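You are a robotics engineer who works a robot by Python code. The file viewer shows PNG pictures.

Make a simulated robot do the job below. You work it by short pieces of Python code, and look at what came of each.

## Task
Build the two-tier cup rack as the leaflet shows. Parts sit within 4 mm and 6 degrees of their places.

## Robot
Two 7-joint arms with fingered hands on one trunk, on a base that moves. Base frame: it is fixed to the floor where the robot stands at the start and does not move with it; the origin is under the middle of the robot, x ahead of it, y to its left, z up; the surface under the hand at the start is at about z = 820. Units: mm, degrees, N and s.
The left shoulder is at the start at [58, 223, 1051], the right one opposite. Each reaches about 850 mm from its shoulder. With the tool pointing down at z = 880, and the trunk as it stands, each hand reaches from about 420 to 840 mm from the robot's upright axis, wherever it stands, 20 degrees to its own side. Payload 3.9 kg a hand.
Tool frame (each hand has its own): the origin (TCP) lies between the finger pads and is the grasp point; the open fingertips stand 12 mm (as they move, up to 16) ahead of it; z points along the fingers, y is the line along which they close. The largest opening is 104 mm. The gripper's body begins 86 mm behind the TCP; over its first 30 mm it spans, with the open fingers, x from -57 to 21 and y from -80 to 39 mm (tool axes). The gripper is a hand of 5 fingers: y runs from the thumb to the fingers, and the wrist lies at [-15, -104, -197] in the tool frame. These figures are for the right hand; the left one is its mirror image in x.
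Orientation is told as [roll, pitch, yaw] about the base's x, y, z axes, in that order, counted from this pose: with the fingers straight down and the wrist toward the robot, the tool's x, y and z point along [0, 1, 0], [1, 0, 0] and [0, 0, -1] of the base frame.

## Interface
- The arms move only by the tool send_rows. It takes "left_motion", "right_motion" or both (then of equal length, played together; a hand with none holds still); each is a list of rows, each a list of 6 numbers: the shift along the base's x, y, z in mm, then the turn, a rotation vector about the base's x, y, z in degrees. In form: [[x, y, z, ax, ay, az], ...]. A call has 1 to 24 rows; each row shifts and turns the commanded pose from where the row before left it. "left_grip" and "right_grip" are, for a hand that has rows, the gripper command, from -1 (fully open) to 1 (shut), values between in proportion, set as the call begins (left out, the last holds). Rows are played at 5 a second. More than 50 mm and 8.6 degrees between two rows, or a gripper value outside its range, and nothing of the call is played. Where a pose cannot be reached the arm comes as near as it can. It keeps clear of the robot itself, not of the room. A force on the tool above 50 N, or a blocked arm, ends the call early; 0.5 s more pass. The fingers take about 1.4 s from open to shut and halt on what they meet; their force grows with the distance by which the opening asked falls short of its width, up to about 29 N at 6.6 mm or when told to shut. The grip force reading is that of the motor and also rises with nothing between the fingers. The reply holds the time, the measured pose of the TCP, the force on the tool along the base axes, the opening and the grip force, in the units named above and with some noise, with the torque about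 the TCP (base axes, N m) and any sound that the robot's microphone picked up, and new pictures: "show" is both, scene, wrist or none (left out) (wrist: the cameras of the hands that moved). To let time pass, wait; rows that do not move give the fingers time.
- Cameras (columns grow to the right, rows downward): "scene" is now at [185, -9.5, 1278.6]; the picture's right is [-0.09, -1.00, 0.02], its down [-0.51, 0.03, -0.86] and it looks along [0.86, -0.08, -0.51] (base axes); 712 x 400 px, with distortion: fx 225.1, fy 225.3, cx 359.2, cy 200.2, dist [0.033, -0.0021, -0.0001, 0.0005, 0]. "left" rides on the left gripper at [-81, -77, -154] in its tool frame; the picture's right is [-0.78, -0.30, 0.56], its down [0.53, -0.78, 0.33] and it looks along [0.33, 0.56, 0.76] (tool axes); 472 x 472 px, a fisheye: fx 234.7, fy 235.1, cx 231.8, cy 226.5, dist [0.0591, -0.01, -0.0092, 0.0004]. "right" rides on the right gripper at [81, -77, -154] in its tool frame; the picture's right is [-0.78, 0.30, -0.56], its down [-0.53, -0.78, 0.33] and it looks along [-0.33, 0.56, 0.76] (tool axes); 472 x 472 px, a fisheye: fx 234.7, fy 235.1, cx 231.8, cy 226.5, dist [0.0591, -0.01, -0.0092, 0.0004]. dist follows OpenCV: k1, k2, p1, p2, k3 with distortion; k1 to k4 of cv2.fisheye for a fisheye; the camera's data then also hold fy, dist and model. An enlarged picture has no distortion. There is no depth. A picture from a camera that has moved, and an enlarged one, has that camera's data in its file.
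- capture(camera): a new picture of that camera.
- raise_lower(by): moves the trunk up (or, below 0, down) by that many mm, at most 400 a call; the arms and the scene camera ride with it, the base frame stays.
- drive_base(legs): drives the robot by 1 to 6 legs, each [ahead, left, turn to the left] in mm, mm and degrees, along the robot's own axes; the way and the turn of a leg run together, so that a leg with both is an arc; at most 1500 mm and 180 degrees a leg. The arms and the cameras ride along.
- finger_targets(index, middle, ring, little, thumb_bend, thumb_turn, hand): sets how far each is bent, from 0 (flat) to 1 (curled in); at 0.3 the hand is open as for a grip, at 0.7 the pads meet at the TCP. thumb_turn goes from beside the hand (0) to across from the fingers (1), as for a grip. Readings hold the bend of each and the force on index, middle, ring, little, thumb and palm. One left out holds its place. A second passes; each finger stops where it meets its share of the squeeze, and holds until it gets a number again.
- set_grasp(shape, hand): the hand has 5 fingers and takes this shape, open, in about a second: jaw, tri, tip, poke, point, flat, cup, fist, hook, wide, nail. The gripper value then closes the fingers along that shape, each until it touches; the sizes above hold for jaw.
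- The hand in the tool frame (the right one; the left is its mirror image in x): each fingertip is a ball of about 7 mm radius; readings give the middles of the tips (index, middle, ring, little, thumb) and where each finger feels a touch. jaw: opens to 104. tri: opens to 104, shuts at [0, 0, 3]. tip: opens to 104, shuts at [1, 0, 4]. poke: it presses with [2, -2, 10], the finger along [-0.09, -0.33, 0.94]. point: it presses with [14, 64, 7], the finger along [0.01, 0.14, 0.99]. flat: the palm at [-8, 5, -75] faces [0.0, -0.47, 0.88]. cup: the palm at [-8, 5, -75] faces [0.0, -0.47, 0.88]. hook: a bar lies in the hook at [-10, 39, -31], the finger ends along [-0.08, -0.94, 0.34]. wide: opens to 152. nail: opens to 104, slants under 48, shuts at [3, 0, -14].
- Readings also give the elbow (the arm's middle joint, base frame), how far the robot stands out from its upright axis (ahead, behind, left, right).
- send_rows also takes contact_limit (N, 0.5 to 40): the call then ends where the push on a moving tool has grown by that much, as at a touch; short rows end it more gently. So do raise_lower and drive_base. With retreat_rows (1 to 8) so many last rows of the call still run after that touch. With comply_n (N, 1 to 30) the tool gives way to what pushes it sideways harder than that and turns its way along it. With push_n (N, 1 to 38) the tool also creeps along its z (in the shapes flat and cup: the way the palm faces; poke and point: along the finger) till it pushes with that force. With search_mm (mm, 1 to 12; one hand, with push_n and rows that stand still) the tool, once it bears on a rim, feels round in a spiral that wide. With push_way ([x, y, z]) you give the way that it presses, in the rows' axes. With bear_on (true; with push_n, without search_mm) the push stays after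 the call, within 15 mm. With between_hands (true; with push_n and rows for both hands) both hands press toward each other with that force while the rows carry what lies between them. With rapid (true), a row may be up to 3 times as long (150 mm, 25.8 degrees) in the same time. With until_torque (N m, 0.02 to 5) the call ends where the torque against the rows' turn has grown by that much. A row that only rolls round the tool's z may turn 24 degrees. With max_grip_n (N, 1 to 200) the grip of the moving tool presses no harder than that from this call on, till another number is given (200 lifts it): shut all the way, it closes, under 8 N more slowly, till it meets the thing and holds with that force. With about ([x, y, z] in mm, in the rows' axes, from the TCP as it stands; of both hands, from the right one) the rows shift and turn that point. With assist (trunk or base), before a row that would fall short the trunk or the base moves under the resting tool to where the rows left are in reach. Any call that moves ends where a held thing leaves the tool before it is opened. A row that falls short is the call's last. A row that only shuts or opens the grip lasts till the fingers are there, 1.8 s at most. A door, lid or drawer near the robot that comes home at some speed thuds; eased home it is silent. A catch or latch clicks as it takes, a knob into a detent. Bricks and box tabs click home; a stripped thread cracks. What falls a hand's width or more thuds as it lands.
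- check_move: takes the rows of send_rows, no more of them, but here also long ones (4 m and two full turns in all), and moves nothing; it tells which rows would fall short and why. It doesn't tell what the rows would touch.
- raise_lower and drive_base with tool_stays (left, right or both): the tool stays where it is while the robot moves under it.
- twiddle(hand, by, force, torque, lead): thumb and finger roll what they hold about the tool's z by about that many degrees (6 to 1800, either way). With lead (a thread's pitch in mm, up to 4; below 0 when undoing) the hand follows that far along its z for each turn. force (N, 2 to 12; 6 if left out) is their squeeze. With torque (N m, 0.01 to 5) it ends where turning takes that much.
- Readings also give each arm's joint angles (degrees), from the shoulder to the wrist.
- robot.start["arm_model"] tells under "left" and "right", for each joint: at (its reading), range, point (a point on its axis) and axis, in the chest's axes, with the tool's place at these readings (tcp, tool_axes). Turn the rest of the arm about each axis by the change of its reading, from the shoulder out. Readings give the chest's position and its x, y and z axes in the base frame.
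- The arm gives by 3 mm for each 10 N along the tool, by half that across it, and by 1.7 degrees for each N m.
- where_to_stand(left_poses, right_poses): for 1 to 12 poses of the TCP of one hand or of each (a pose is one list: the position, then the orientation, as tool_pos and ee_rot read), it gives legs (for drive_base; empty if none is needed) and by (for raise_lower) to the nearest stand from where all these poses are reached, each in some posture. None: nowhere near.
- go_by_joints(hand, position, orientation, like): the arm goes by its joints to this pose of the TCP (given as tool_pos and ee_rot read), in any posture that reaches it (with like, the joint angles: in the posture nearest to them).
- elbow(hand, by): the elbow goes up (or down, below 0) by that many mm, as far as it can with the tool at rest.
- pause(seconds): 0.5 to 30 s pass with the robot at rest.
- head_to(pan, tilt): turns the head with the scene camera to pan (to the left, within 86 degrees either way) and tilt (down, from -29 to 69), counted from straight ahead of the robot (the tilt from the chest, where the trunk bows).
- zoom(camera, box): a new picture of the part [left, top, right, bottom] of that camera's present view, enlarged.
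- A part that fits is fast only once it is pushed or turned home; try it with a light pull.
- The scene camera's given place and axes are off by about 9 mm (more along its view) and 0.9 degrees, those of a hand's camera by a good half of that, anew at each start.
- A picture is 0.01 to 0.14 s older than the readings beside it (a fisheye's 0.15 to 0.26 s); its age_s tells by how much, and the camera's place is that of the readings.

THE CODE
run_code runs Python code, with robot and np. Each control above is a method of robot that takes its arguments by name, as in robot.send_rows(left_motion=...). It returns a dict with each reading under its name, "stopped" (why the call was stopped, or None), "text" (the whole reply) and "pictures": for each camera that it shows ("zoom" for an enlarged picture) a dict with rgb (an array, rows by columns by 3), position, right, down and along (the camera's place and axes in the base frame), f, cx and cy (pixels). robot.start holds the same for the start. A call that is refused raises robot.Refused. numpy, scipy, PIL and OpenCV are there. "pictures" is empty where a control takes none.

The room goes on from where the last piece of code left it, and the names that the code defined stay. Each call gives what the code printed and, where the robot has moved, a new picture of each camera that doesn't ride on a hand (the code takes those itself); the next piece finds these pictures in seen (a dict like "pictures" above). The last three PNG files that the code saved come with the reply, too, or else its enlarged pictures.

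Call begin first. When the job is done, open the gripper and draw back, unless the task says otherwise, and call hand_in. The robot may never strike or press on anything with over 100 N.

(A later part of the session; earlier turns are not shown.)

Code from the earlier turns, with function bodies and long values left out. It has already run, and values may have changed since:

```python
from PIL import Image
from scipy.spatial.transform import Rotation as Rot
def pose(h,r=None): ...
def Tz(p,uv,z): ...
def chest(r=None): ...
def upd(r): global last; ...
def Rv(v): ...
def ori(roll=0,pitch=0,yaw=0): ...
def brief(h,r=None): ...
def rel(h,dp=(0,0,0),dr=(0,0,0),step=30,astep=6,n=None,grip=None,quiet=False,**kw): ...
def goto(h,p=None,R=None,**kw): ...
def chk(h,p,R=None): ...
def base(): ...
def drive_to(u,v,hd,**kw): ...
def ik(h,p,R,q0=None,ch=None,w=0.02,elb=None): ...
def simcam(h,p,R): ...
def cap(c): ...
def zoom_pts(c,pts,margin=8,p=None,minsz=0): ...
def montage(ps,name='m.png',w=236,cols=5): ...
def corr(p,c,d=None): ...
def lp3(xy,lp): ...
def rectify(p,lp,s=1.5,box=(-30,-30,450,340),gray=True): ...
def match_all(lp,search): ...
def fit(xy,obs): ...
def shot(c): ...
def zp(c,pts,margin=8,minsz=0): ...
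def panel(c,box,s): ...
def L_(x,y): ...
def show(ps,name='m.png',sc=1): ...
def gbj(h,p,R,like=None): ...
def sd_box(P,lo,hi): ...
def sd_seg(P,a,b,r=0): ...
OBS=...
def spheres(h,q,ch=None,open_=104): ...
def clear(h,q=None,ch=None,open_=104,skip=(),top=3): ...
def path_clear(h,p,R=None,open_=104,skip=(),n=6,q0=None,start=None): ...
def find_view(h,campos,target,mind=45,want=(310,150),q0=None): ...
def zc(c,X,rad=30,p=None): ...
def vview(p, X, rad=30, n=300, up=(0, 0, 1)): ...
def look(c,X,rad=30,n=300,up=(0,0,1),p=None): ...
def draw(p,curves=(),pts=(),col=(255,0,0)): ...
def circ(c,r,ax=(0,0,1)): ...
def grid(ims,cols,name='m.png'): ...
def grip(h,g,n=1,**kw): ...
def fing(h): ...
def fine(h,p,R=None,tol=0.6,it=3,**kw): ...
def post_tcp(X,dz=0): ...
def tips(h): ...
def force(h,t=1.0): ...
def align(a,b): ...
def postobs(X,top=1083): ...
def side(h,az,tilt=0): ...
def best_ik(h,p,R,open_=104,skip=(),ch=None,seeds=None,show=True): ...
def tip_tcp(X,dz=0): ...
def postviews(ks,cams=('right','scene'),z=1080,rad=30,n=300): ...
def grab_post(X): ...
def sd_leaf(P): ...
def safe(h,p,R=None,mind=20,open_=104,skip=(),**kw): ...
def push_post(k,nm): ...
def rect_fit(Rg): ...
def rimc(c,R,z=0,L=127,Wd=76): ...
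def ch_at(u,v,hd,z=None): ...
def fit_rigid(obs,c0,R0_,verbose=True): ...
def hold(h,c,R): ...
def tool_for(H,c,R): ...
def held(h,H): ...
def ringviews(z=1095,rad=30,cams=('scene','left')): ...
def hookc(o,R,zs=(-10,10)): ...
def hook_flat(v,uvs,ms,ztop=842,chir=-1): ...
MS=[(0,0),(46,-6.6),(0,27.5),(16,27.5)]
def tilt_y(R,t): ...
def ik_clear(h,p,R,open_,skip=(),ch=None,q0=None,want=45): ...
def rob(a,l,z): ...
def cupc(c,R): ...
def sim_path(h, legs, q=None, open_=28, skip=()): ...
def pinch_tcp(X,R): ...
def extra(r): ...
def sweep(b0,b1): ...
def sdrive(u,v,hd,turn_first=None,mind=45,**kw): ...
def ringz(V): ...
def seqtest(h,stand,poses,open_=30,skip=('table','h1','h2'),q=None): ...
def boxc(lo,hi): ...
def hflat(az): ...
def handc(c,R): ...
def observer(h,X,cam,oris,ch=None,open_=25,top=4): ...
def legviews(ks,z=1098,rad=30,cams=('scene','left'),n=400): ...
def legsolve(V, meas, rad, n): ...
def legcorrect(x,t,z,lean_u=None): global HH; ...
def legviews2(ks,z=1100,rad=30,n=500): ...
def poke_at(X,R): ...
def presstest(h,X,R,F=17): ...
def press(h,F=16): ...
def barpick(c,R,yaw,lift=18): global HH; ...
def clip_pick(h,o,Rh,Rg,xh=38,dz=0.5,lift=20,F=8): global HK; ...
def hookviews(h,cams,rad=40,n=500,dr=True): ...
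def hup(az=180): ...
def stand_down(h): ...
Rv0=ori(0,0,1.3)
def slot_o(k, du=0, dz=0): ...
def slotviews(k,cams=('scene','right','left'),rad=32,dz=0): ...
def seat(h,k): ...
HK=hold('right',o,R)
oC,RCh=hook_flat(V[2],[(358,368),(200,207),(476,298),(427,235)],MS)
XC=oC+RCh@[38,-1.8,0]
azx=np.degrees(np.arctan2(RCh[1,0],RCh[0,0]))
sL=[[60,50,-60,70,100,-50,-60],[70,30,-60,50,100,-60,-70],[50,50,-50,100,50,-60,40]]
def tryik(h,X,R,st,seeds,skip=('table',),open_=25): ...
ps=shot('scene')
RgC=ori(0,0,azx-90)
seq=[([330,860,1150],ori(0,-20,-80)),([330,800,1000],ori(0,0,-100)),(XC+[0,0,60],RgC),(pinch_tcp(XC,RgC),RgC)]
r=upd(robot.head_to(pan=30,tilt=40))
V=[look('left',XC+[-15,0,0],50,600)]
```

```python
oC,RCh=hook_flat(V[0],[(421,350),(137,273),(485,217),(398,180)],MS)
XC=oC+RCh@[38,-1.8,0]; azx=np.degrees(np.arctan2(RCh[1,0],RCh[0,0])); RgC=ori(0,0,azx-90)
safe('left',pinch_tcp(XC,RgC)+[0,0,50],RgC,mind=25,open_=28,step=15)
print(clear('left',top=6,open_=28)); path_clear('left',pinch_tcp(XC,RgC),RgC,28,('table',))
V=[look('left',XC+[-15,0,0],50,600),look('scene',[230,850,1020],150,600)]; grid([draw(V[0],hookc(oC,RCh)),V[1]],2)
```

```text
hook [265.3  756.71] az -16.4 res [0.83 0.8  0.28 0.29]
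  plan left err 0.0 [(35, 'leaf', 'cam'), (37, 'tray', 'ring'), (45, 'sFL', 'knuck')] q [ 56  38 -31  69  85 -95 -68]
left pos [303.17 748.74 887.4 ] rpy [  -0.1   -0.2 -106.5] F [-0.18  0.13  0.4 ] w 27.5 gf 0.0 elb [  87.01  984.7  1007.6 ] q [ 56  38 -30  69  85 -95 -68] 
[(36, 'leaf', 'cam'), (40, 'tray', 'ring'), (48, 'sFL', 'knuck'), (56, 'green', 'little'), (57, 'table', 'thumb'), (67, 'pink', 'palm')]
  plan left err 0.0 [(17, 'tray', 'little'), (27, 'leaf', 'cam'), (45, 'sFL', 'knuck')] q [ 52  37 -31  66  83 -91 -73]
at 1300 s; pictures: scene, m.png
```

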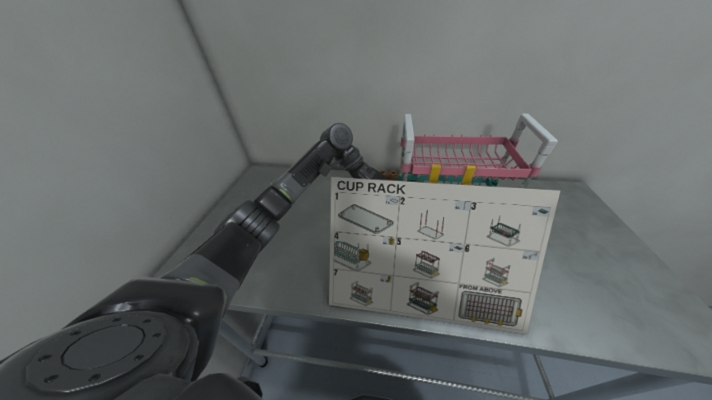

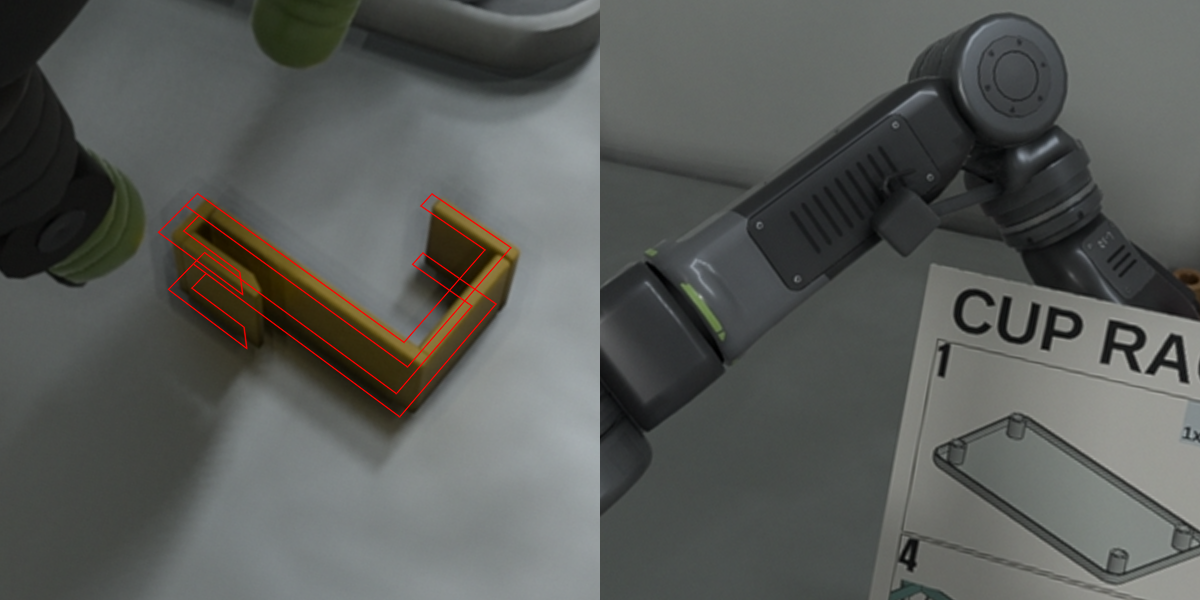

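```python
oC2,RCh2=hook_flat(V[0],[(418,368),(171,226),(520,253),(441,201)],MS)
oC=0.7*oC2+0.3*oC
clip_pick('left',oC,RCh,RgC,xh=37,dz=0.5,lift=30,F=8)
print(clear('left',top=4,open_=10))
V=hookviews('left',('left',))
```

```text
hook [264.11 756.82] az -18.3 res [0.7  0.42 0.27 0.91]
left pos [301.65 748.83 862.3 ] rpy [   0.3    0.1 -106. ] F [-0.14  0.26  0.3 ] w 27.5 gf 0.1 elb [ 86.   984.04 997.5 ] q [ 53  38 -30  69  84 -92 -69] 
left pos [300.42 747.72 835.7 ] rpy [  -0.1    0.  -106.6] F [-0.08 -0.27 -0.1 ] w 27.5 gf 0.2 elb [ 79.33 981.03 986.9 ] q [ 52  37 -31  67  84 -91 -72] 
left pos [300.42 747.72 835.7 ] rpy [  -0.1    0.  -106.6] F [-0.08 -0.27 -0.1 ] w 27.5 gf 0.2 elb [ 79.33 981.03 986.9 ] q [ 52  37 -31  67  84 -91 -72] 
left tip w 7.2 gf 8.3 tips [[-1.4, 10.5, 4.0], [8.1, -2.2, -57.7], [25.2, -4.6, -65.9], [36.2, -6.7, -70.5], [0.0, -9.8, 3.4]] ff [6.6, 0.0, 0.0, 0.1, 6.6, 0.1] [('left_touch', [[-0.9, 6.2, 3.5], None, None, None, [0.2, -4.1, 3.0]])]
left fingers w 5.1 gf 6.6 tips [[-1.4, 10.5, 4.0], [8.4, -2.3, -59.5], [25.2, -4.6, -65.9], [35.9, -8.2, -68.1], [0.0, -9.8, 3.4]] ff [6.6, 0.0, 0.1, 0.0, 6.7, 0.0] [('left_touch', [[-1.1, 5.4, 4.1], None, None, None, [-0.3, -4.1, 2.2]])]
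left pos [298.99 747.86 864.3 ] rpy [  -0.1    0.1 -106.6] F [ 0.85 -0.11  0.6 ] w 5.1 gf 6.6 elb [ 81.73 986.29 995.  ] q [ 54  38 -30  69  84 -94 -69] 
left fingers w 5.1 gf 6.6 tips [[-1.4, 10.5, 4.0], [8.4, -2.3, -59.5], [25.2, -4.6, -65.9], [35.9, -8.2, -68.1], [0.0, -9.8, 3.4]] ff [6.6, 0.0, 0.0, 0.0, 6.5, 0.0] [('left_touch', [[-1.5, 6.2, 4.9], None, None, None, [0.0, -3.0, 3.0]])]
[(30, 'leaf', 'cam'), (36, 'tray', 'ring'), (38, 'table', 'thumb'), (51, 'sFL', 'knuck')]
at 1308 s; pictures: scene, m.png
```

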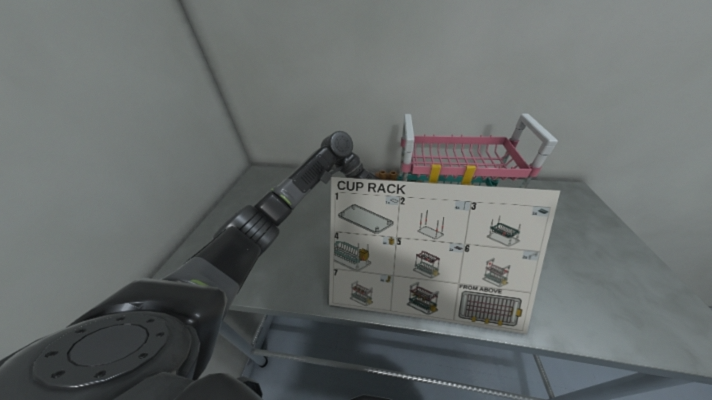

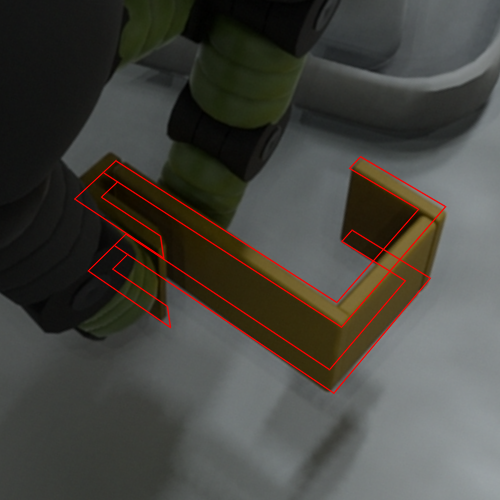

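```python
safe('left',[330,810,1000],ori(0,0,-100),mind=25,open_=10,step=20)
safe('left',[320,870,1160],ori(0,-20,-80),mind=40,open_=10)
r=upd(robot.raise_lower(by=115)); extra(r); print(chest()[0]); fing('left')
r=upd(robot.head_to(pan=0,tilt=40))
sdrive(-330,-30,0,turn_first=False)
brief('left'); brief('right'); fing('left')
p,R=pose('left')
for cz in (1200,1160,1240):
    seqtest('left',tuple(base())+(cz,),[([200,150,1150],ori(0,-20,-70)),([200,130,950],ori(0,0,-105)),([200,130,836],ori(0,0,-110))],10,('table',))
```

```text
plan left err 0.0 [(40, 'leaf', 'cam'), (53, 'tray', 'ring'), (56, 'table', 'ring')] q [  68   43  -27   64   87 -105  -63]
left pos [ 331.64  810.75 1002.8 ] rpy [  -0.1   -0.2 -100.2] F [ 0.1 -0.4 -0.8] w 5.1 gf 6.8 elb [ 108.03 1005.16 1065.4 ] q [  68   43  -28   64   88 -105  -63] 
  plan left err 0.0 [(117, 'hL', 'knuck'), (118, 'leaf', 'fore'), (126, 'sBL', 'knuck')] q [  72   53  -13   70   99 -102  -42]
left pos [ 322.23  871.06 1158.9 ] rpy [ -0.2 -19.7 -80. ] F [0.43 0.46 0.6 ] w 5.1 gf 6.8 elb [  88.38 1055.78 1102.1 ] q [  73   54  -14   69   99 -102  -42] 
[-322.82  701.52 1268.4 ]
left fingers w 5.1 gf 6.6 tips [[-1.4, 10.5, 4.0], [8.4, -2.3, -59.5], [25.2, -4.6, -65.9], [35.9, -8.2, -68.1], [0.0, -9.8, 3.4]] ff [6.7, 0.0, 0.1, 0.0, 6.5, 0.0] [('left_touch', [[-1.8, 6.4, 3.9], None, None, None, [0.2, -3.0, 3.3]])]
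  sweep {False: (106, 'leaf', 'upper', 'left'), True: (19, 'lwall', 'wrist', 'left')}
base [-330.18  -29.87   -0.5 ] None
left pos [ 177.31  361.95 1274.6 ] rpy [  0.1 -19.8 -58.5] F [1.1 0.7 0.3] w 5.1 gf 6.5 elb [ -97.66  430.78 1214.6 ] q [  71   48   -7   66   90 -106  -44] 
right pos [  69.39 -332.36 1301.6 ] rpy [  0.2 -30.   12.2] F [-0.2  -0.68 -0.1 ] w 24.2 gf 0.0 elb [-276.93 -577.17 1249.1 ] q [ 49  81  -9 132  74 -68  37] 
left fingers w 5.1 gf 6.5 tips [[-1.4, 10.5, 4.0], [8.4, -2.3, -59.5], [25.2, -4.6, -65.9], [35.9, -8.2, -68.1], [0.0, -9.8, 3.4]] ff [6.5, 0.0, 0.0, 0.1, 6.6, 0.0] [('left_touch', [[-0.8, 5.8, 4.3], None, None, None, [-0.2, -2.7, 3.1]])]
(np.float64(-330.17551742854545), np.float64(-29.87018062871889), np.float64(-0.5), 1200)
     (np.float64(0.0), [63, 30, -15, 82, 86, -95, -34])
     (np.float64(0.0), (81, 'hR', 'wrist'), [61, 21, -34, 60, 80, -104, -77])
     (np.float64(0.0), (84, 'hR', 'wrist'), [56, 18, -38, 46, 77, -96, -94])
(np.float64(-330.17551742854545), np.float64(-29.87018062871889), np.float64(-0.5), 1160)
     (np.float64(0.0), [69, 29, -16, 79, 87, -98, -32])
     (np.float64(0.0), (81, 'hR', 'wrist'), [64, 22, -33, 61, 82, -107, -74])
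     (np.float64(0.0), (84, 'hR', 'wrist'), [58, 19, -37, 52, 78, -99, -90])
(np.float64(-330.17551742854545), np.float64(-29.87018062871889), np.float64(-0.5), 1240)
     (np.float64(0.0), [57, 30, -15, 84, 86, -92, -37])
     (np.float64(0.0), (81, 'hR', 'wrist'), [58, 21, -34, 58, 78, -101, -81])
     (np.float64(0.0), (84, 'hR', 'wrist'), [55, 15, -38, 39, 75, -92, -100])
at 1321 s; pictures: scene
```

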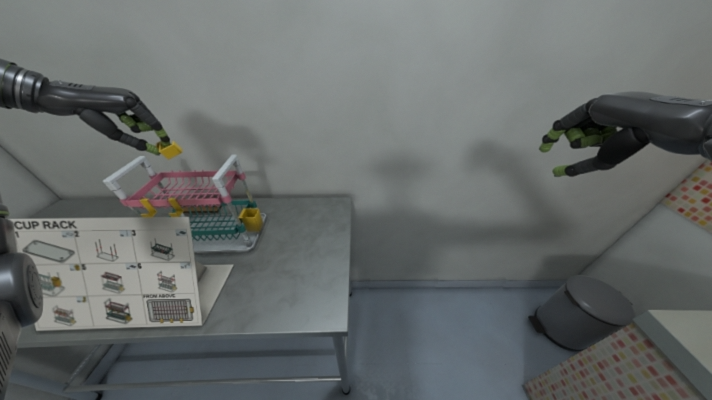

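```python
safe('left',[200,130,1220],ori(0,-20,-70),mind=40,open_=10)
r=upd(robot.raise_lower(by=-75)); extra(r); print(chest()[0])
safe('left',[200,125,950],ori(0,0,-105),mind=40,open_=10)
safe('left',[200,125,855],ori(0,0,-116),mind=15,open_=10,step=15); print(clear('left',open_=10))
V=hookviews('left',('scene','left'))
```

```text
plan left err 0.0 [(161, 'hR', 'ring'), (173, 'leaf', 'thumb'), (194, 'sFR', 'ring')] q [ 63  28 -16  83  85 -94 -32]
left pos [ 200.59  132.52 1219.  ] rpy [ -0.3 -20.1 -69.9] F [-0.05  0.31 -0.1 ] w 5.1 gf 6.3 elb [ -54.99  354.38 1162.3 ] q [ 64  31 -19  84  88 -91 -32] 
[-353.11  -29.   1194.  ]
  plan left err 0.0 [(86, 'hR', 'wrist'), (93, 'leaf', 'fore'), (107, 'sFR', 'wrist')] q [  62   23  -36   63   83 -103  -74]
left pos [199.24 123.17 948.8 ] rpy [  -0.1    0.  -105.3] F [-0.01  0.22 -0.7 ] w 5.1 gf 6.6 elb [ -35.6   306.79 1053.4 ] q [  62   23  -36   65   83 -103  -74] 
  plan left err 0.0 [(25, 'table', 'thumb'), (90, 'hR', 'wrist'), (98, 'sFR', 'wrist')] q [  60   19  -40   49   80 -100  -95]
left pos [200.63 127.78 855.8 ] rpy [   0.4    0.4 -115.6] F [-0.45 -0.01  0.  ] w 5.1 gf 6.1 elb [ -38.95  287.64 1038.5 ] q [  59   19  -40   52   80 -100  -94] 
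[(27, 'table', 'index'), (93, 'hR', 'wrist'), (99, 'sFR', 'wrist')]
at 1329 s; pictures: scene, m.png
```

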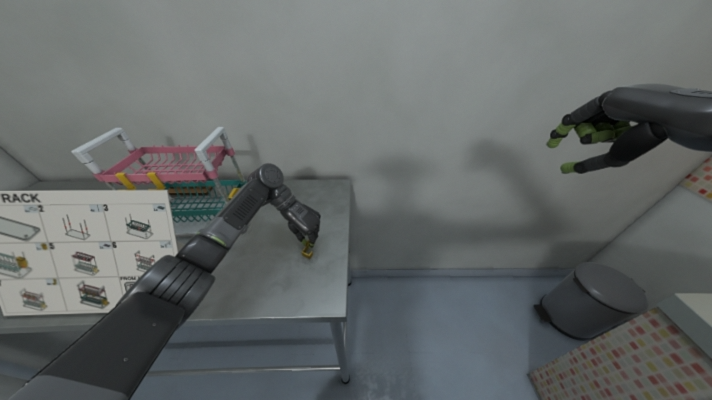

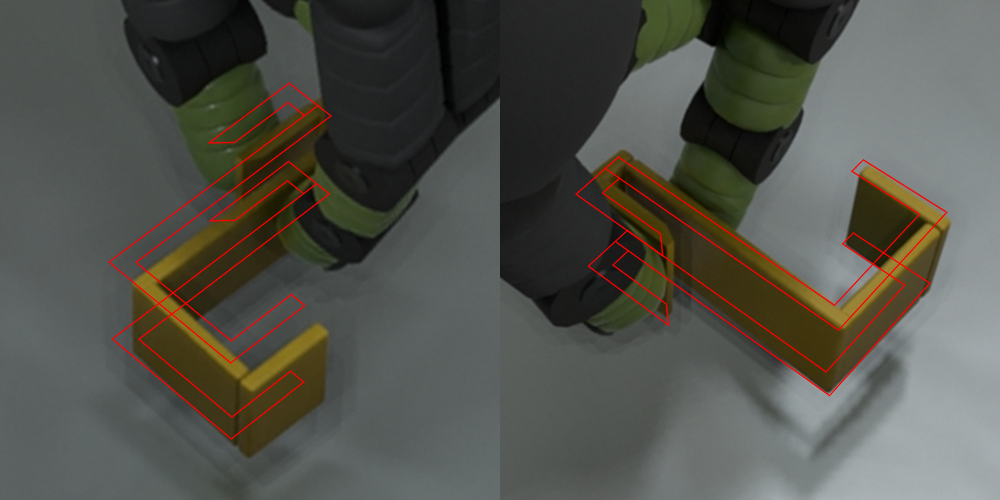

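```python
r=rel('left',[0,0,-18],step=3,contact_limit=2.5)
for i in range(6):
    f=force('left',0.5); print(pose('left')[0],f)
    if f[2]>0.9 or pose('left')[0][2]<833.5: break
    rel('left',[0,0,-1],step=1,quiet=True)
oC,RCh=held('left',HK)
grip('left',0.5); fing('left')
rel('left',[0,0,35],step=6,contact_limit=3)
safe('left',[200,125,960],ori(0,0,-105),mind=25,open_=28)
safe('left',[190,130,1200],ori(0,-20,-65),mind=40,open_=28)
r=upd(robot.raise_lower(by=75)); extra(r)
safe('left',rob(350,320,1320),ori(0,-30,-8),mind=40,open_=28)
sdrive(-300,330,15,turn_first=True)
brief('right'); print(oC,RCh)
```

```text
left pos [201.12 126.45 838.  ] rpy [   0.4    0.4 -115.5] F [0.43 0.46 0.7 ] w 5.1 gf 7.2 elb [ -38.23  281.22 1033.1 ] q [ 58  19 -40  50  79 -98 -96] 
[201.03 126.4  838.1 ] [-0.52 -0.51  0.2 ]
[200.12 126.82 835.7 ] [ 0.46 -0.43  0.3 ]
[199.85 127.13 835.1 ] [ 0.37 -0.26  1.  ]
left tip w 26.4 gf 0.1 tips [[-0.1, 19.4, 4.2], [8.7, -4.0, -47.8], [25.0, -7.1, -56.6], [36.8, -7.9, -63.3], [-0.6, -20.9, 3.4]] ff [0.0, 0.0, 0.0, 0.0, 0.0, 0.0] []
left pos [200.71 126.57 869.4 ] rpy [   0.4    0.5 -115.5] F [-0.32  0.17 -0.6 ] w 26.4 gf 0.1 elb [ -36.03  290.45 1039.6 ] q [  59   20  -39   54   80 -101  -92] 
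  plan left err 0.0 [(54, 'table', 'index'), (89, 'hR', 'wrist'), (98, 'sFR', 'wrist')] q [  63   23  -34   64   82 -104  -74]
left pos [200.64 124.38 962.  ] rpy [  -0.1   -0.4 -105.2] F [ 0.68 -0.2  -0.4 ] w 26.4 gf 0.1 elb [ -32.23  310.87 1062.2 ] q [  63   23  -35   64   84 -104  -73] 
  plan left err 0.0 [(94, 'hR', 'wrist'), (98, 'leaf', 'fore'), (120, 'sFR', 'wrist')] q [ 70  31 -18  88  86 -94 -21]
left pos [ 187.74  129.6  1198.5 ] rpy [ -0.2 -19.9 -64.9] F [-1.04  0.46  0.  ] w 26.4 gf 0.0 elb [ -37.88  353.79 1107.1 ] q [ 70  31 -18  89  86 -94 -20] 
  plan left err 0.0 [(203, 'leaf', 'upper'), (266, 'hR', 'little'), (280, 'hooks', 'upper')] q [  48   59   16  137   71 -104   32]
left pos [  24.74  286.73 1321.5 ] rpy [ -0.4 -30.1  -7.8] F [-0.18 -0.09  0.1 ] w 26.4 gf 0.1 elb [-211.87  494.81 1190.1 ] q [ 44  66  17 137  74 -97  35] 
  sweep {False: (257, 'leaf', 'ring', 'left'), True: (283, 'leaf', 'ring', 'left')}
base [-332.21  -29.03   14.9 ] None
base [-296.09  329.38   15.  ] None
right pos [ 168.22  149.09 1301.9 ] rpy [  0.1 -30.   28. ] F [ 0.18 -0.13  0.5 ] w 24.2 gf 0.1 elb [ -93.7  -179.71 1244.2 ] q [ 47  80  -7 132  74 -70  36] 
[165.86 141.69 831.07] [[ 0.9  -0.43  0.01]
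 [-0.43 -0.9   0.  ]
 [ 0.01 -0.01 -1.  ]]
at 1349 s; pictures: scene
```

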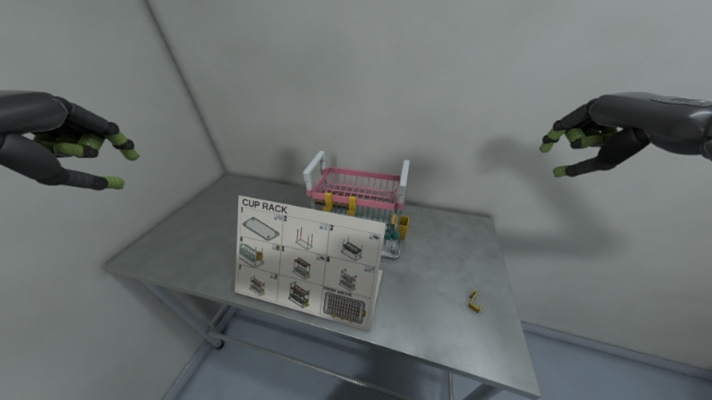

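```python
azx=np.degrees(np.arctan2(RCh[1,0],RCh[0,0])); XC=oC+RCh@[38,-1.8,0]; RgC=tilt_y(ori(0,0,azx+90),38); print(XC,azx)
b=tuple(base())
seqtest('right',b+(1140,),[([200,130,1050],ori(0,0,40)),(XC+[0,0,55],RgC),(XC+[0,0,4],RgC),([250,110,900],ori(0,0,40)),([300,120,860],tilt_y(ori(0,0,18),-51)),([300,120,900],tilt_y(ori(0,0,18),-25))],25,('table',))
for lean in (-20,-28):
  for st in ((-310,450,10,1270),(-310,400,5,1270),(-320,480,12,1270)):
    seqtest('right',st,[([270,300,1200],tilt_y(Rv0,lean)),([275,442,1180],tilt_y(Rv0,lean)),([283,442,1053],tilt_y(Rv0,lean))],25,('pink','hooks'),q=[78,32,-46,96,46,-108,50])
    q,e=ik('right',np.array([283,442,1053.]),tilt_y(Rv0,lean),[75,19,-68,89,31,-103,58],ch_at(*st)); print(clear('right',q,ch_at(*st),25,('pink',),5))
```

```text
[200.99 127.09 831.41] -25.285740384171884
(np.float64(-296.0925925491107), np.float64(329.3771495376482), np.float64(15.0), 1140)
     (np.float64(0.0), [54, 66, -24, 112, 81, -89, 10])
     (np.float64(0.0), (206, 'tray', 'index'), [42, 50, -25, 69, 106, -96, -30])
     (np.float64(0.0), (203, 'tray', 'index'), [39, 48, -26, 65, 104, -94, -36])
     (np.float64(0.0), (203, 'tray', 'index'), [32, 62, -23, 103, 71, -70, -2])
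     (np.float64(0.0), (105, 'leaf', 'cam'), [43, 41, -52, 102, -2, -93, 18])
     (np.float64(0.0), (109, 'leaf', 'cam'), [43, 46, -35, 104, 25, -89, 18])
(-310, 450, 10, 1270)
     (np.float64(0.0), [82, 34, -56, 93, 39, -111, 38])
     (np.float64(0.0), (55, 'hR', 'index'), [85, 13, -62, 78, 34, -111, 45])
     (np.float64(0.0), (11, 'hR', 'little'), [73, 15, -68, 78, 27, -100, 51])
[(-20, 'hooks', 'thumb'), (11, 'hR', 'little'), (16, 'sFR', 'little'), (57, 'leaf', 'thumb2'), (97, 'hL', 'cam')]
(-310, 400, 5, 1270)
     (np.float64(0.0), [85, 20, -60, 84, 38, -109, 39])
     (np.float64(0.0), (55, 'hR', 'index'), [88, -2, -65, 62, 33, -105, 44])
     (np.float64(0.0), (11, 'hR', 'little'), [76, 0, -71, 63, 27, -96, 50])
[(-20, 'hooks', 'thumb'), (11, 'hR', 'little'), (16, 'sFR', 'little'), (57, 'leaf', 'thumb2'), (97, 'hL', 'cam')]
(-320, 480, 12, 1270)
     (np.float64(0.0), [81, 40, -54, 94, 40, -110, 35])
     (np.float64(0.0), (55, 'hR', 'index'), [83, 19, -61, 82, 34, -111, 43])
     (np.float64(0.0), (11, 'hR', 'little'), [71, 21, -66, 82, 28, -100, 49])
[(-20, 'hooks', 'thumb'), (11, 'hR', 'little'), (16, 'sFR', 'little'), (57, 'leaf', 'thumb2'), (97, 'hL', 'cam')]
(-310, 450, 10, 1270)
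     (np.float64(0.0), [87, 33, -66, 92, 39, -112, 38])
     (np.float64(0.0), (54, 'hR', 'index'), [90, 11, -72, 74, 37, -111, 45])
     (np.float64(0.0), (15, 'hR', 'little'), [78, 12, -78, 74, 31, -102, 52])
[(-20, 'hooks', 'thumb'), (15, 'hR', 'little'), (21, 'sFR', 'little'), (42, 'leaf', 'cam'), (80, 'hL', 'cam')]
(-310, 400, 5, 1270)
     (np.float64(0.0), [87, 18, -65, 82, 35, -112, 37])
     (np.float64(0.0), (54, 'hR', 'index'), [90, -6, -69, 57, 31, -107, 41])
     (np.float64(0.0), (15, 'hR', 'little'), [78, -5, -75, 57, 26, -98, 47])
[(-20, 'hooks', 'thumb'), (15, 'hR', 'little'), (21, 'sFR', 'little'), (42, 'leaf', 'cam'), (80, 'hL', 'cam')]
(-320, 480, 12, 1270)
     (np.float64(0.0), [83, 38, -60, 94, 37, -112, 33])
     (np.float64(0.0), (54, 'hR', 'index'), [88, 18, -70, 78, 36, -112, 43])
     (np.float64(0.0), (15, 'hR', 'little'), [76, 19, -75, 78, 29, -102, 50])
[(-20, 'hooks', 'thumb'), (15, 'hR', 'little'), (21, 'sFR', 'little'), (42, 'leaf', 'cam'), (80, 'hL', 'cam')]
at 1349 s; pictures: none, as the robot has not moved
```

```python
safe('right',[200,130,1180],ori(0,0,40),mind=40,open_=28)
print(clear('left',None,ch_at(*base(),1140),25))
r=upd(robot.raise_lower(by=-128)); extra(r); print(chest()[0])
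r=upd(robot.head_to(pan=-35,tilt=42))
grip('right',0.45)
safe('right',pinch_tcp(XC,RgC)+[5,-10,55],RgC,mind=30,open_=30)
V=[look(cm,oC+RCh@[23,8,0],45,500) for cm in ('scene','right')]
grid([draw(v,hookc(oC,RCh)) for v in V],2)
```

```text
plan right err 0.0 [(227, 'hR', 'index'), (245, 'sFR', 'index'), (256, 'leaf', 'index')] q [ 55  66 -25 112  81 -89  10]
right pos [ 197.68  129.26 1177.5 ] rpy [-0.2  0.2 39.9] F [-0.37  0.26  0.1 ] w 24.2 gf 0.0 elb [ -36.66 -137.32 1205.1 ] q [ 55  67 -25 113  81 -88  11] 
[(228, 'leaf', 'index'), (314, 'hL', 'index'), (319, 'hooks', 'index')]
[-309.88  329.7  1140.2 ]
  plan right err 0.0 [(41, 'table', 'ring'), (213, 'tray', 'index'), (219, 'hR', 'knuck')] q [ 42  52 -21  72 107 -98 -30]
right pos [206.33 117.78 889.2 ] rpy [38.5  0.1 65.1] F [ 1.13 -0.42  0.3 ] w 26.2 gf 0.0 elb [-12.57 -89.57 989.6 ] q [ 42  53 -22  73 108 -97 -29]
at 1357 s; pictures: scene, m.png
```

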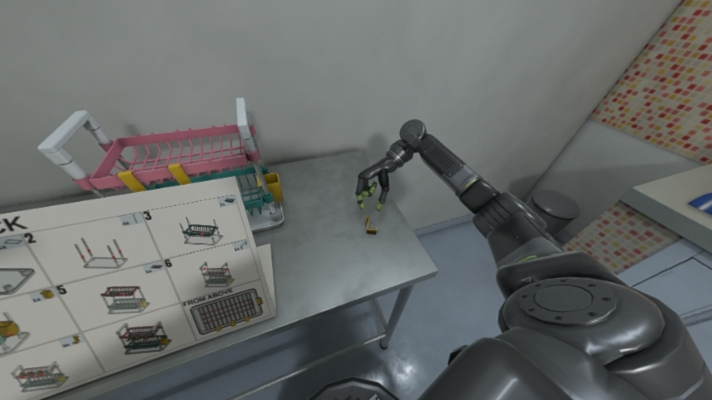

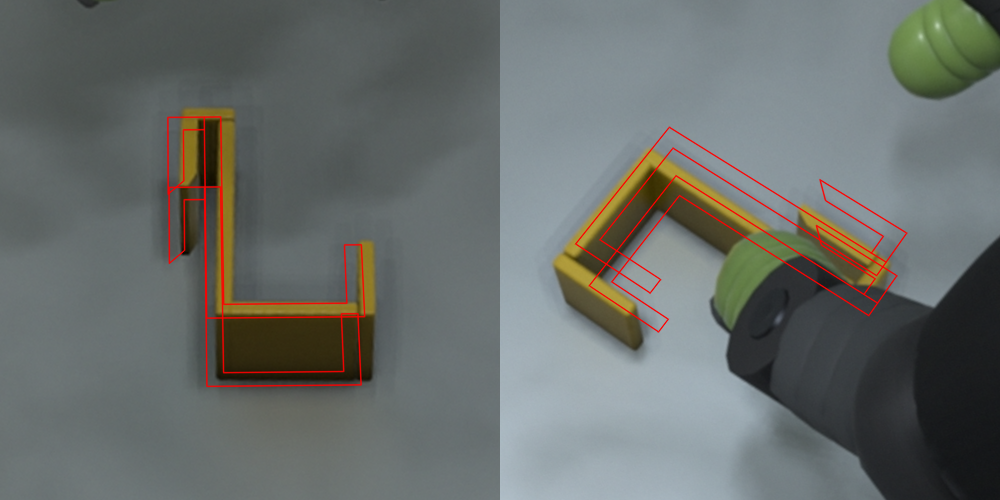

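```python
o1,R1_=hook_flat(V[0],[(217,315),(181,109),(375,315),(373,241)],MS)
o2,R2_=hook_flat(V[1],[(150,149),(301,205),(54,263),(129,313)],[(0,0),(28,-6.6),(0,27.5),(16,27.5)])
oC=0.35*o1+0.65*o2; RCh=R2_; azx=np.degrees(np.arctan2(RCh[1,0],RCh[0,0])); RgC=tilt_y(ori(0,0,azx+90),38)
clip_pick('right',oC,RCh,RgC,lift=25)
V=hookviews('right',('scene','right'))
```

```text
hook [165.39 139.93] az -26.6 res [0.61 0.93 0.44 0.14]
hook [163.57 136.69] az -26.4 res [0.41 0.27 0.18 0.5 ]
right pos [199.61 119.74 858.6 ] rpy [37.9  0.1 63.8] F [-0.29  0.75 -0.2 ] w 26.2 gf 0.1 elb [-26.59 -90.28 981.4 ] q [ 38  53 -22  74 107 -93 -31] 
right pos [201.54 121.23 836.3 ] rpy [37.9  0.1 63.8] F [-0.71 -0.38 -0.7 ] w 26.2 gf 0.1 elb [-22.96 -87.32 973.4 ] q [ 37  52 -22  72 106 -92 -34] 
right pos [202.23 122.05 835.8 ] rpy [38.1 -0.4 63.3] F [-0.52 -0.51 -0.6 ] w 26.2 gf 0.1 elb [-25.52 -87.21 972.7 ] q [ 36  52 -22  72 106 -92 -34] 
right tip w 6.2 gf 7.7 tips [[0.6, 7.1, 4.0], [-9.0, -1.5, -57.9], [-25.2, -5.2, -65.3], [-36.8, -5.9, -70.4], [0.5, -12.5, 2.7]] ff [6.7, 0.1, 0.0, 0.0, 6.7, 0.0] [('right_touch', [[1.1, 2.5, 4.2], None, None, None, [0.2, -6.6, 2.9]])]
right fingers w 4.7 gf 8.4 tips [[0.5, 6.6, 5.0], [-9.0, -1.5, -57.9], [-25.2, -5.2, -65.3], [-36.2, -8.3, -69.3], [-0.5, -12.5, 3.2]] ff [7.9, 0.0, 0.0, 0.0, 7.9, 0.0] [('right_touch', [[1.6, 3.1, 3.6], None, None, None, [0.5, -7.1, 3.4]])]
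right pos [201.84 121.73 861.8 ] rpy [38.1 -0.5 63.3] F [-0.22 -0.01  0.3 ] w 4.7 gf 8.2 elb [-22.33 -92.31 978.8 ] q [ 38  53 -21  74 107 -93 -31] 
right fingers w 4.7 gf 8.2 tips [[0.5, 6.6, 5.0], [-9.0, -1.5, -57.9], [-25.2, -5.2, -65.3], [-36.2, -8.3, -69.3], [-0.5, -12.5, 3.2]] ff [7.9, 0.0, 0.0, 0.0, 7.8, 0.0] [('right_touch', [[1.2, 3.1, 4.1], None, None, None, [0.6, -6.9, 2.7]])]
at 1367 s; pictures: scene, m.png
```

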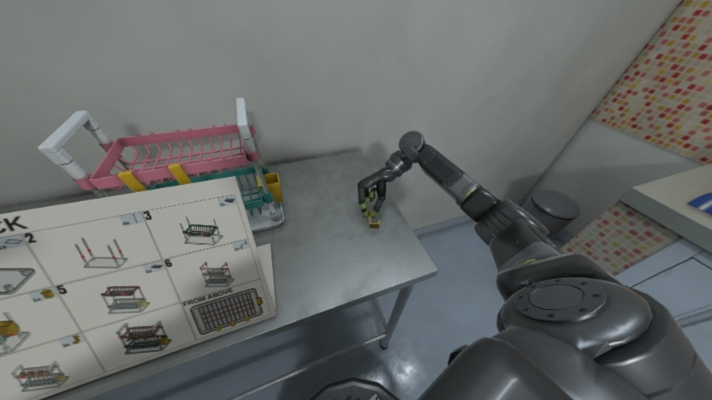

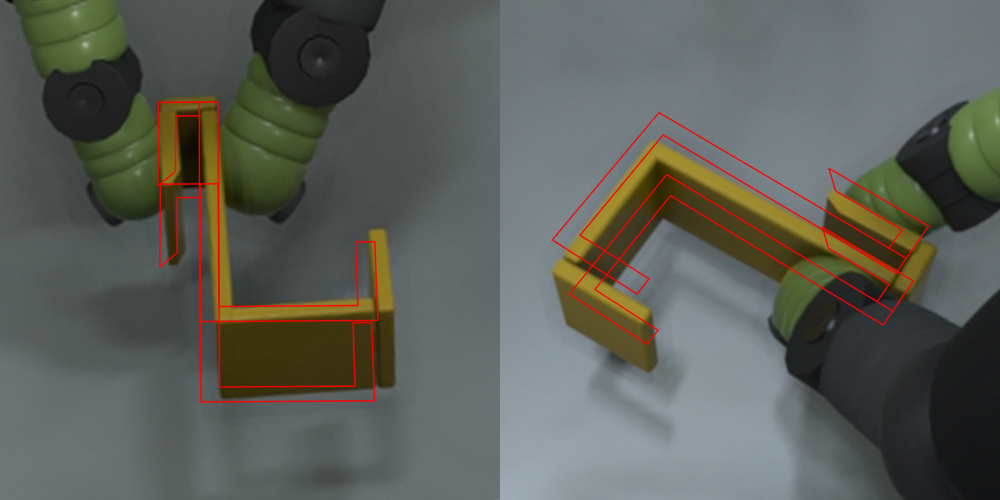

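```python
obs=[(V[0],m,uv) for m,uv in [((0,0,-10),(217,321)),((0,27.5,-10),(396,309)),((16,27.5,-10),(387,229)),((46,-6.6,-10),(158,99)),((46,3,-10),(217,97)),((0,27.5,10),(395,387)),((0,0,10),(220,398))]]
obs+=[(V[1],m,uv) for m,uv in [((0,0,-10),(157,139)),((0,27.5,-10),(53,266)),((16,27.5,-10),(141,320)),((28,-6.6,-10),(331,190)),((46,-6.6,-10),(437,247)),((16,27.5,10),(153,372))]]
o,R=fit_rigid(obs,*held('right',HK)); HK=hold('right',o,R)
p,Rt=tool_for(HK,[270,130,837],hup(196)); print(p,Rot.from_matrix(Rt@ori(0,0,0).T).as_euler('xyz',degrees=True))
rel('right',[0,0,28],step=8)
safe('right',[250,115,905],ori(0,0,38),mind=25,open_=10)
safe('right',p+[0,0,15],Rt,mind=15,open_=10,astep=5)
safe('right',p,Rt,mind=15,open_=10); fing('right')
v0=hookviews('right',('right',))[0]; v0=draw(v0,hookc(*held('right',HK)))
oS,RS=stand_down('right')
v1=look('right',oS+RS@[23,8,0],40,500)
rel('right',[0,8,35],step=6,contact_limit=3)
v2=look('right',oS+RS@[23,8,0],40,500)
grid([v0]+[draw(v,hookc(oS,RS)) for v in (v1,v2)],3)
```

```text
fit [164.33 133.73 855.43] rpy [177.87  -0.84 -23.95] res [ 0.09 -0.16 -0.23 -0.04 -0.02  0.12  0.94  0.43  0.93  0.15  0.09  0.05  0.47  0.05  0.4  -0.11  0.79  0.2   0.74 -0.29  0.08 -0.35 -0.57 -0.92  0.19 -0.17]
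[272.24 136.83 876.23] [-51.08  -2.76  18.59]
right pos [202.46 121.83 890.2 ] rpy [38.  -0.5 63.3] F [-0.19  0.35  0.  ] w 4.7 gf 8.1 elb [-18.25 -94.21 988.6 ] q [ 40  54 -20  76 108 -95 -27] 
  plan right err 0.0 [(47, 'table', 'ring'), (213, 'cup', 'knuck'), (218, 'tray', 'index')] q [ 32  64 -19 108  70 -71   3]
right pos [249.32 116.33 905.5 ] rpy [ 0.4 -0.1 37.9] F [ 0.23 -0.22  0.2 ] w 4.7 gf 8.3 elb [ -53.1  -136.72 1025.3 ] q [ 33  65 -20 108  71 -70   4] 
  plan right err 0.0 [(57, 'table', 'index'), (90, 'leaf', 'cam'), (134, 'tray', 'cam')] q [  46   43  -53  114   -3 -103   20]
right pos [273.43 135.49 890.2 ] rpy [-51.1  -2.8  18.6] F [ 0.55 -0.39  0.  ] w 4.7 gf 8.2 elb [ 15.9  -44.46 967.2 ] q [  47   44  -54  115   -3 -103   21] 
  plan right err 0.0 [(42, 'table', 'index'), (90, 'leaf', 'cam'), (128, 'tray', 'cam')] q [  46   44  -55  114   -4 -102   22]
right pos [269.81 136.95 875.  ] rpy [-51.2  -2.6  18.4] F [-0.42 -0.91 -0.5 ] w 4.7 gf 8.0 elb [  9.15 -40.14 961.4 ] q [  46   44  -55  114   -4 -102   23] 
right fingers w 4.7 gf 8.0 tips [[0.5, 6.6, 5.0], [-9.0, -1.5, -57.9], [-25.2, -5.2, -65.3], [-36.2, -8.3, -69.3], [0.6, -11.9, 3.0]] ff [7.9, 0.0, 0.0, 0.0, 7.8, 0.0] [('right_touch', [[0.7, 2.7, 4.1], None, None, None, [0.6, -7.1, 3.2]])]
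   [268.   130.2  827.28] [ 0.18  0.09 -0.2 ]
   [269.63 129.49 825.38] [ 0.42 -0.57 -0.5 ]
   [267.86 128.76 825.88] [ 0.23 -0.22 -0.4 ]
   [268.77 129.82 825.08] [0.37 0.99 0.6 ]
   [268.77 128.12 822.78] [0.44 0.24 0.2 ]
   [268.89 128.75 823.58] [ 0.27 -0.08  0.6 ]
   [269.46 130.64 822.18] [-0.13 -0.18 -1.  ]
   [269.5  130.78 822.08] [ 0.13 -1.52 -0.1 ]
right tip w 25.9 gf 0.0 tips [[0.2, 19.0, 3.9], [-9.4, -3.8, -48.8], [-25.2, -6.5, -54.7], [-36.8, -8.4, -62.3], [-0.2, -20.5, 3.4]] ff [0.1, 0.0, 0.0, 0.0, 0.1, 0.0] []
right pos [270.24 145.24 894.3 ] rpy [-51.2  -2.7  18.2] F [-0.47  0.66 -0.2 ] w 25.9 gf 0.1 elb [ 18.19 -30.75 964.3 ] q [  48   42  -54  115   -4 -105   20]
at 1387 s; pictures: scene, m.png
```

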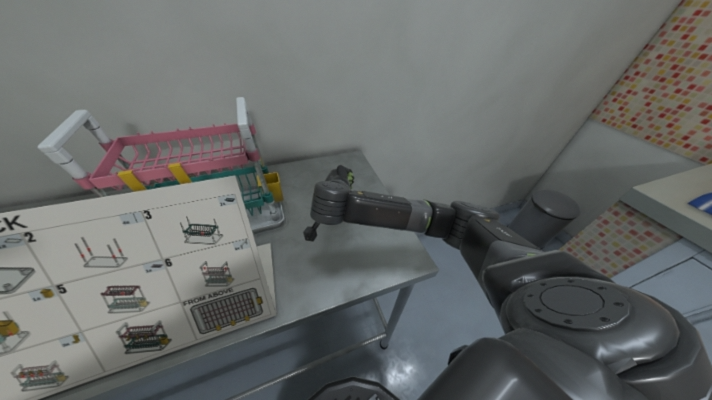

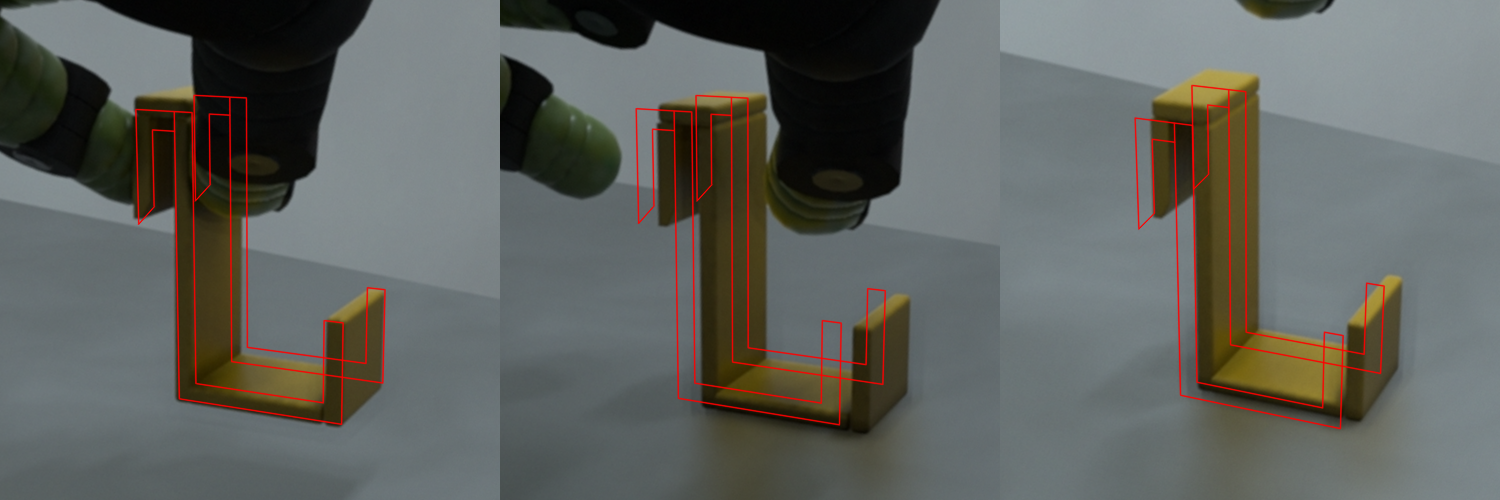

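```python
oSC,RSC=oS+np.array([-3,0,0]),hup(196); oSC[2]=823
OBS['kC']=lambda P: sd_box(P,oSC+[-31,-18,0],oSC+[10,14,46])
rel('right',[0,0,40],step=10)
safe('right',[265,115,980],ori(0,0,15),mind=25,open_=30)
r=upd(robot.raise_lower(by=128,tool_stays='right')); extra(r); print(chest()[0])
r=drive_to(-310,470,10,tool_stays='right'); brief('right'); brief('left')
r=upd(robot.head_to(pan=-36,tilt=38))
safe('right',[268,108,912],ori(0,0,15),mind=20,open_=30)
V=[look(cm,oSC+[-8,0,23],40,500) for cm in ('scene','right')]
grid([draw(v,hookc(oSC,RSC)) for v in V],2)
```

```text
right pos [271.19 146.66 934.6 ] rpy [-51.2  -2.7  18.3] F [-0.18  0.13  0.7 ] w 25.9 gf 0.1 elb [ 29.55 -28.86 981.3 ] q [  52   43  -53  117    0 -109   17] 
  plan right err 0.0 [(61, 'kC', 'index'), (91, 'leaf', 'cam'), (108, 'table', 'upper')] q [ 43  50 -10 111  50 -98  23]
right pos [264.9 113.1 979.7] rpy [-0.2  0.3 15.4] F [-0.12 -0.41 -0.5 ] w 25.9 gf 0.1 elb [ -7.63 -80.57 987.7 ] q [ 42  51 -10 112  51 -98  23] 
[-328.57  324.56 1267.4 ]
base [-311.37  472.78   10.  ] None
right pos [264.92 112.21 978.9 ] rpy [ 0.2  0.4 14.9] F [0.4 0.1 0.5] w 25.9 gf 0.1 elb [-119.18   14.05 1098.5 ] q [ 26  54  -9  89  56 -71   0] 
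left pos [ -22.44  847.26 1321.  ] rpy [ -0.3 -30.5   2.8] F [-0.17 -0.32  0.4 ] w 26.4 gf 0.1 elb [-345.07 1018.76 1220.8 ] q [ 33  77  22 137  78 -84  38] 
  plan right err 0.0 [(34, 'kC', 'thumb'), (81, 'table', 'index'), (201, 'hR', 'cam')] q [ 22  50 -11  82  54 -62  -5]
right pos [266.97 109.45 911.8 ] rpy [-0.1  0.1 15. ] F [0.3 0.5 0.2] w 25.9 gf 0.0 elb [-127.21   24.15 1076.  ] q [ 21  50 -10  83  53 -62  -4]
at 1401 s; pictures: scene, m.png
```

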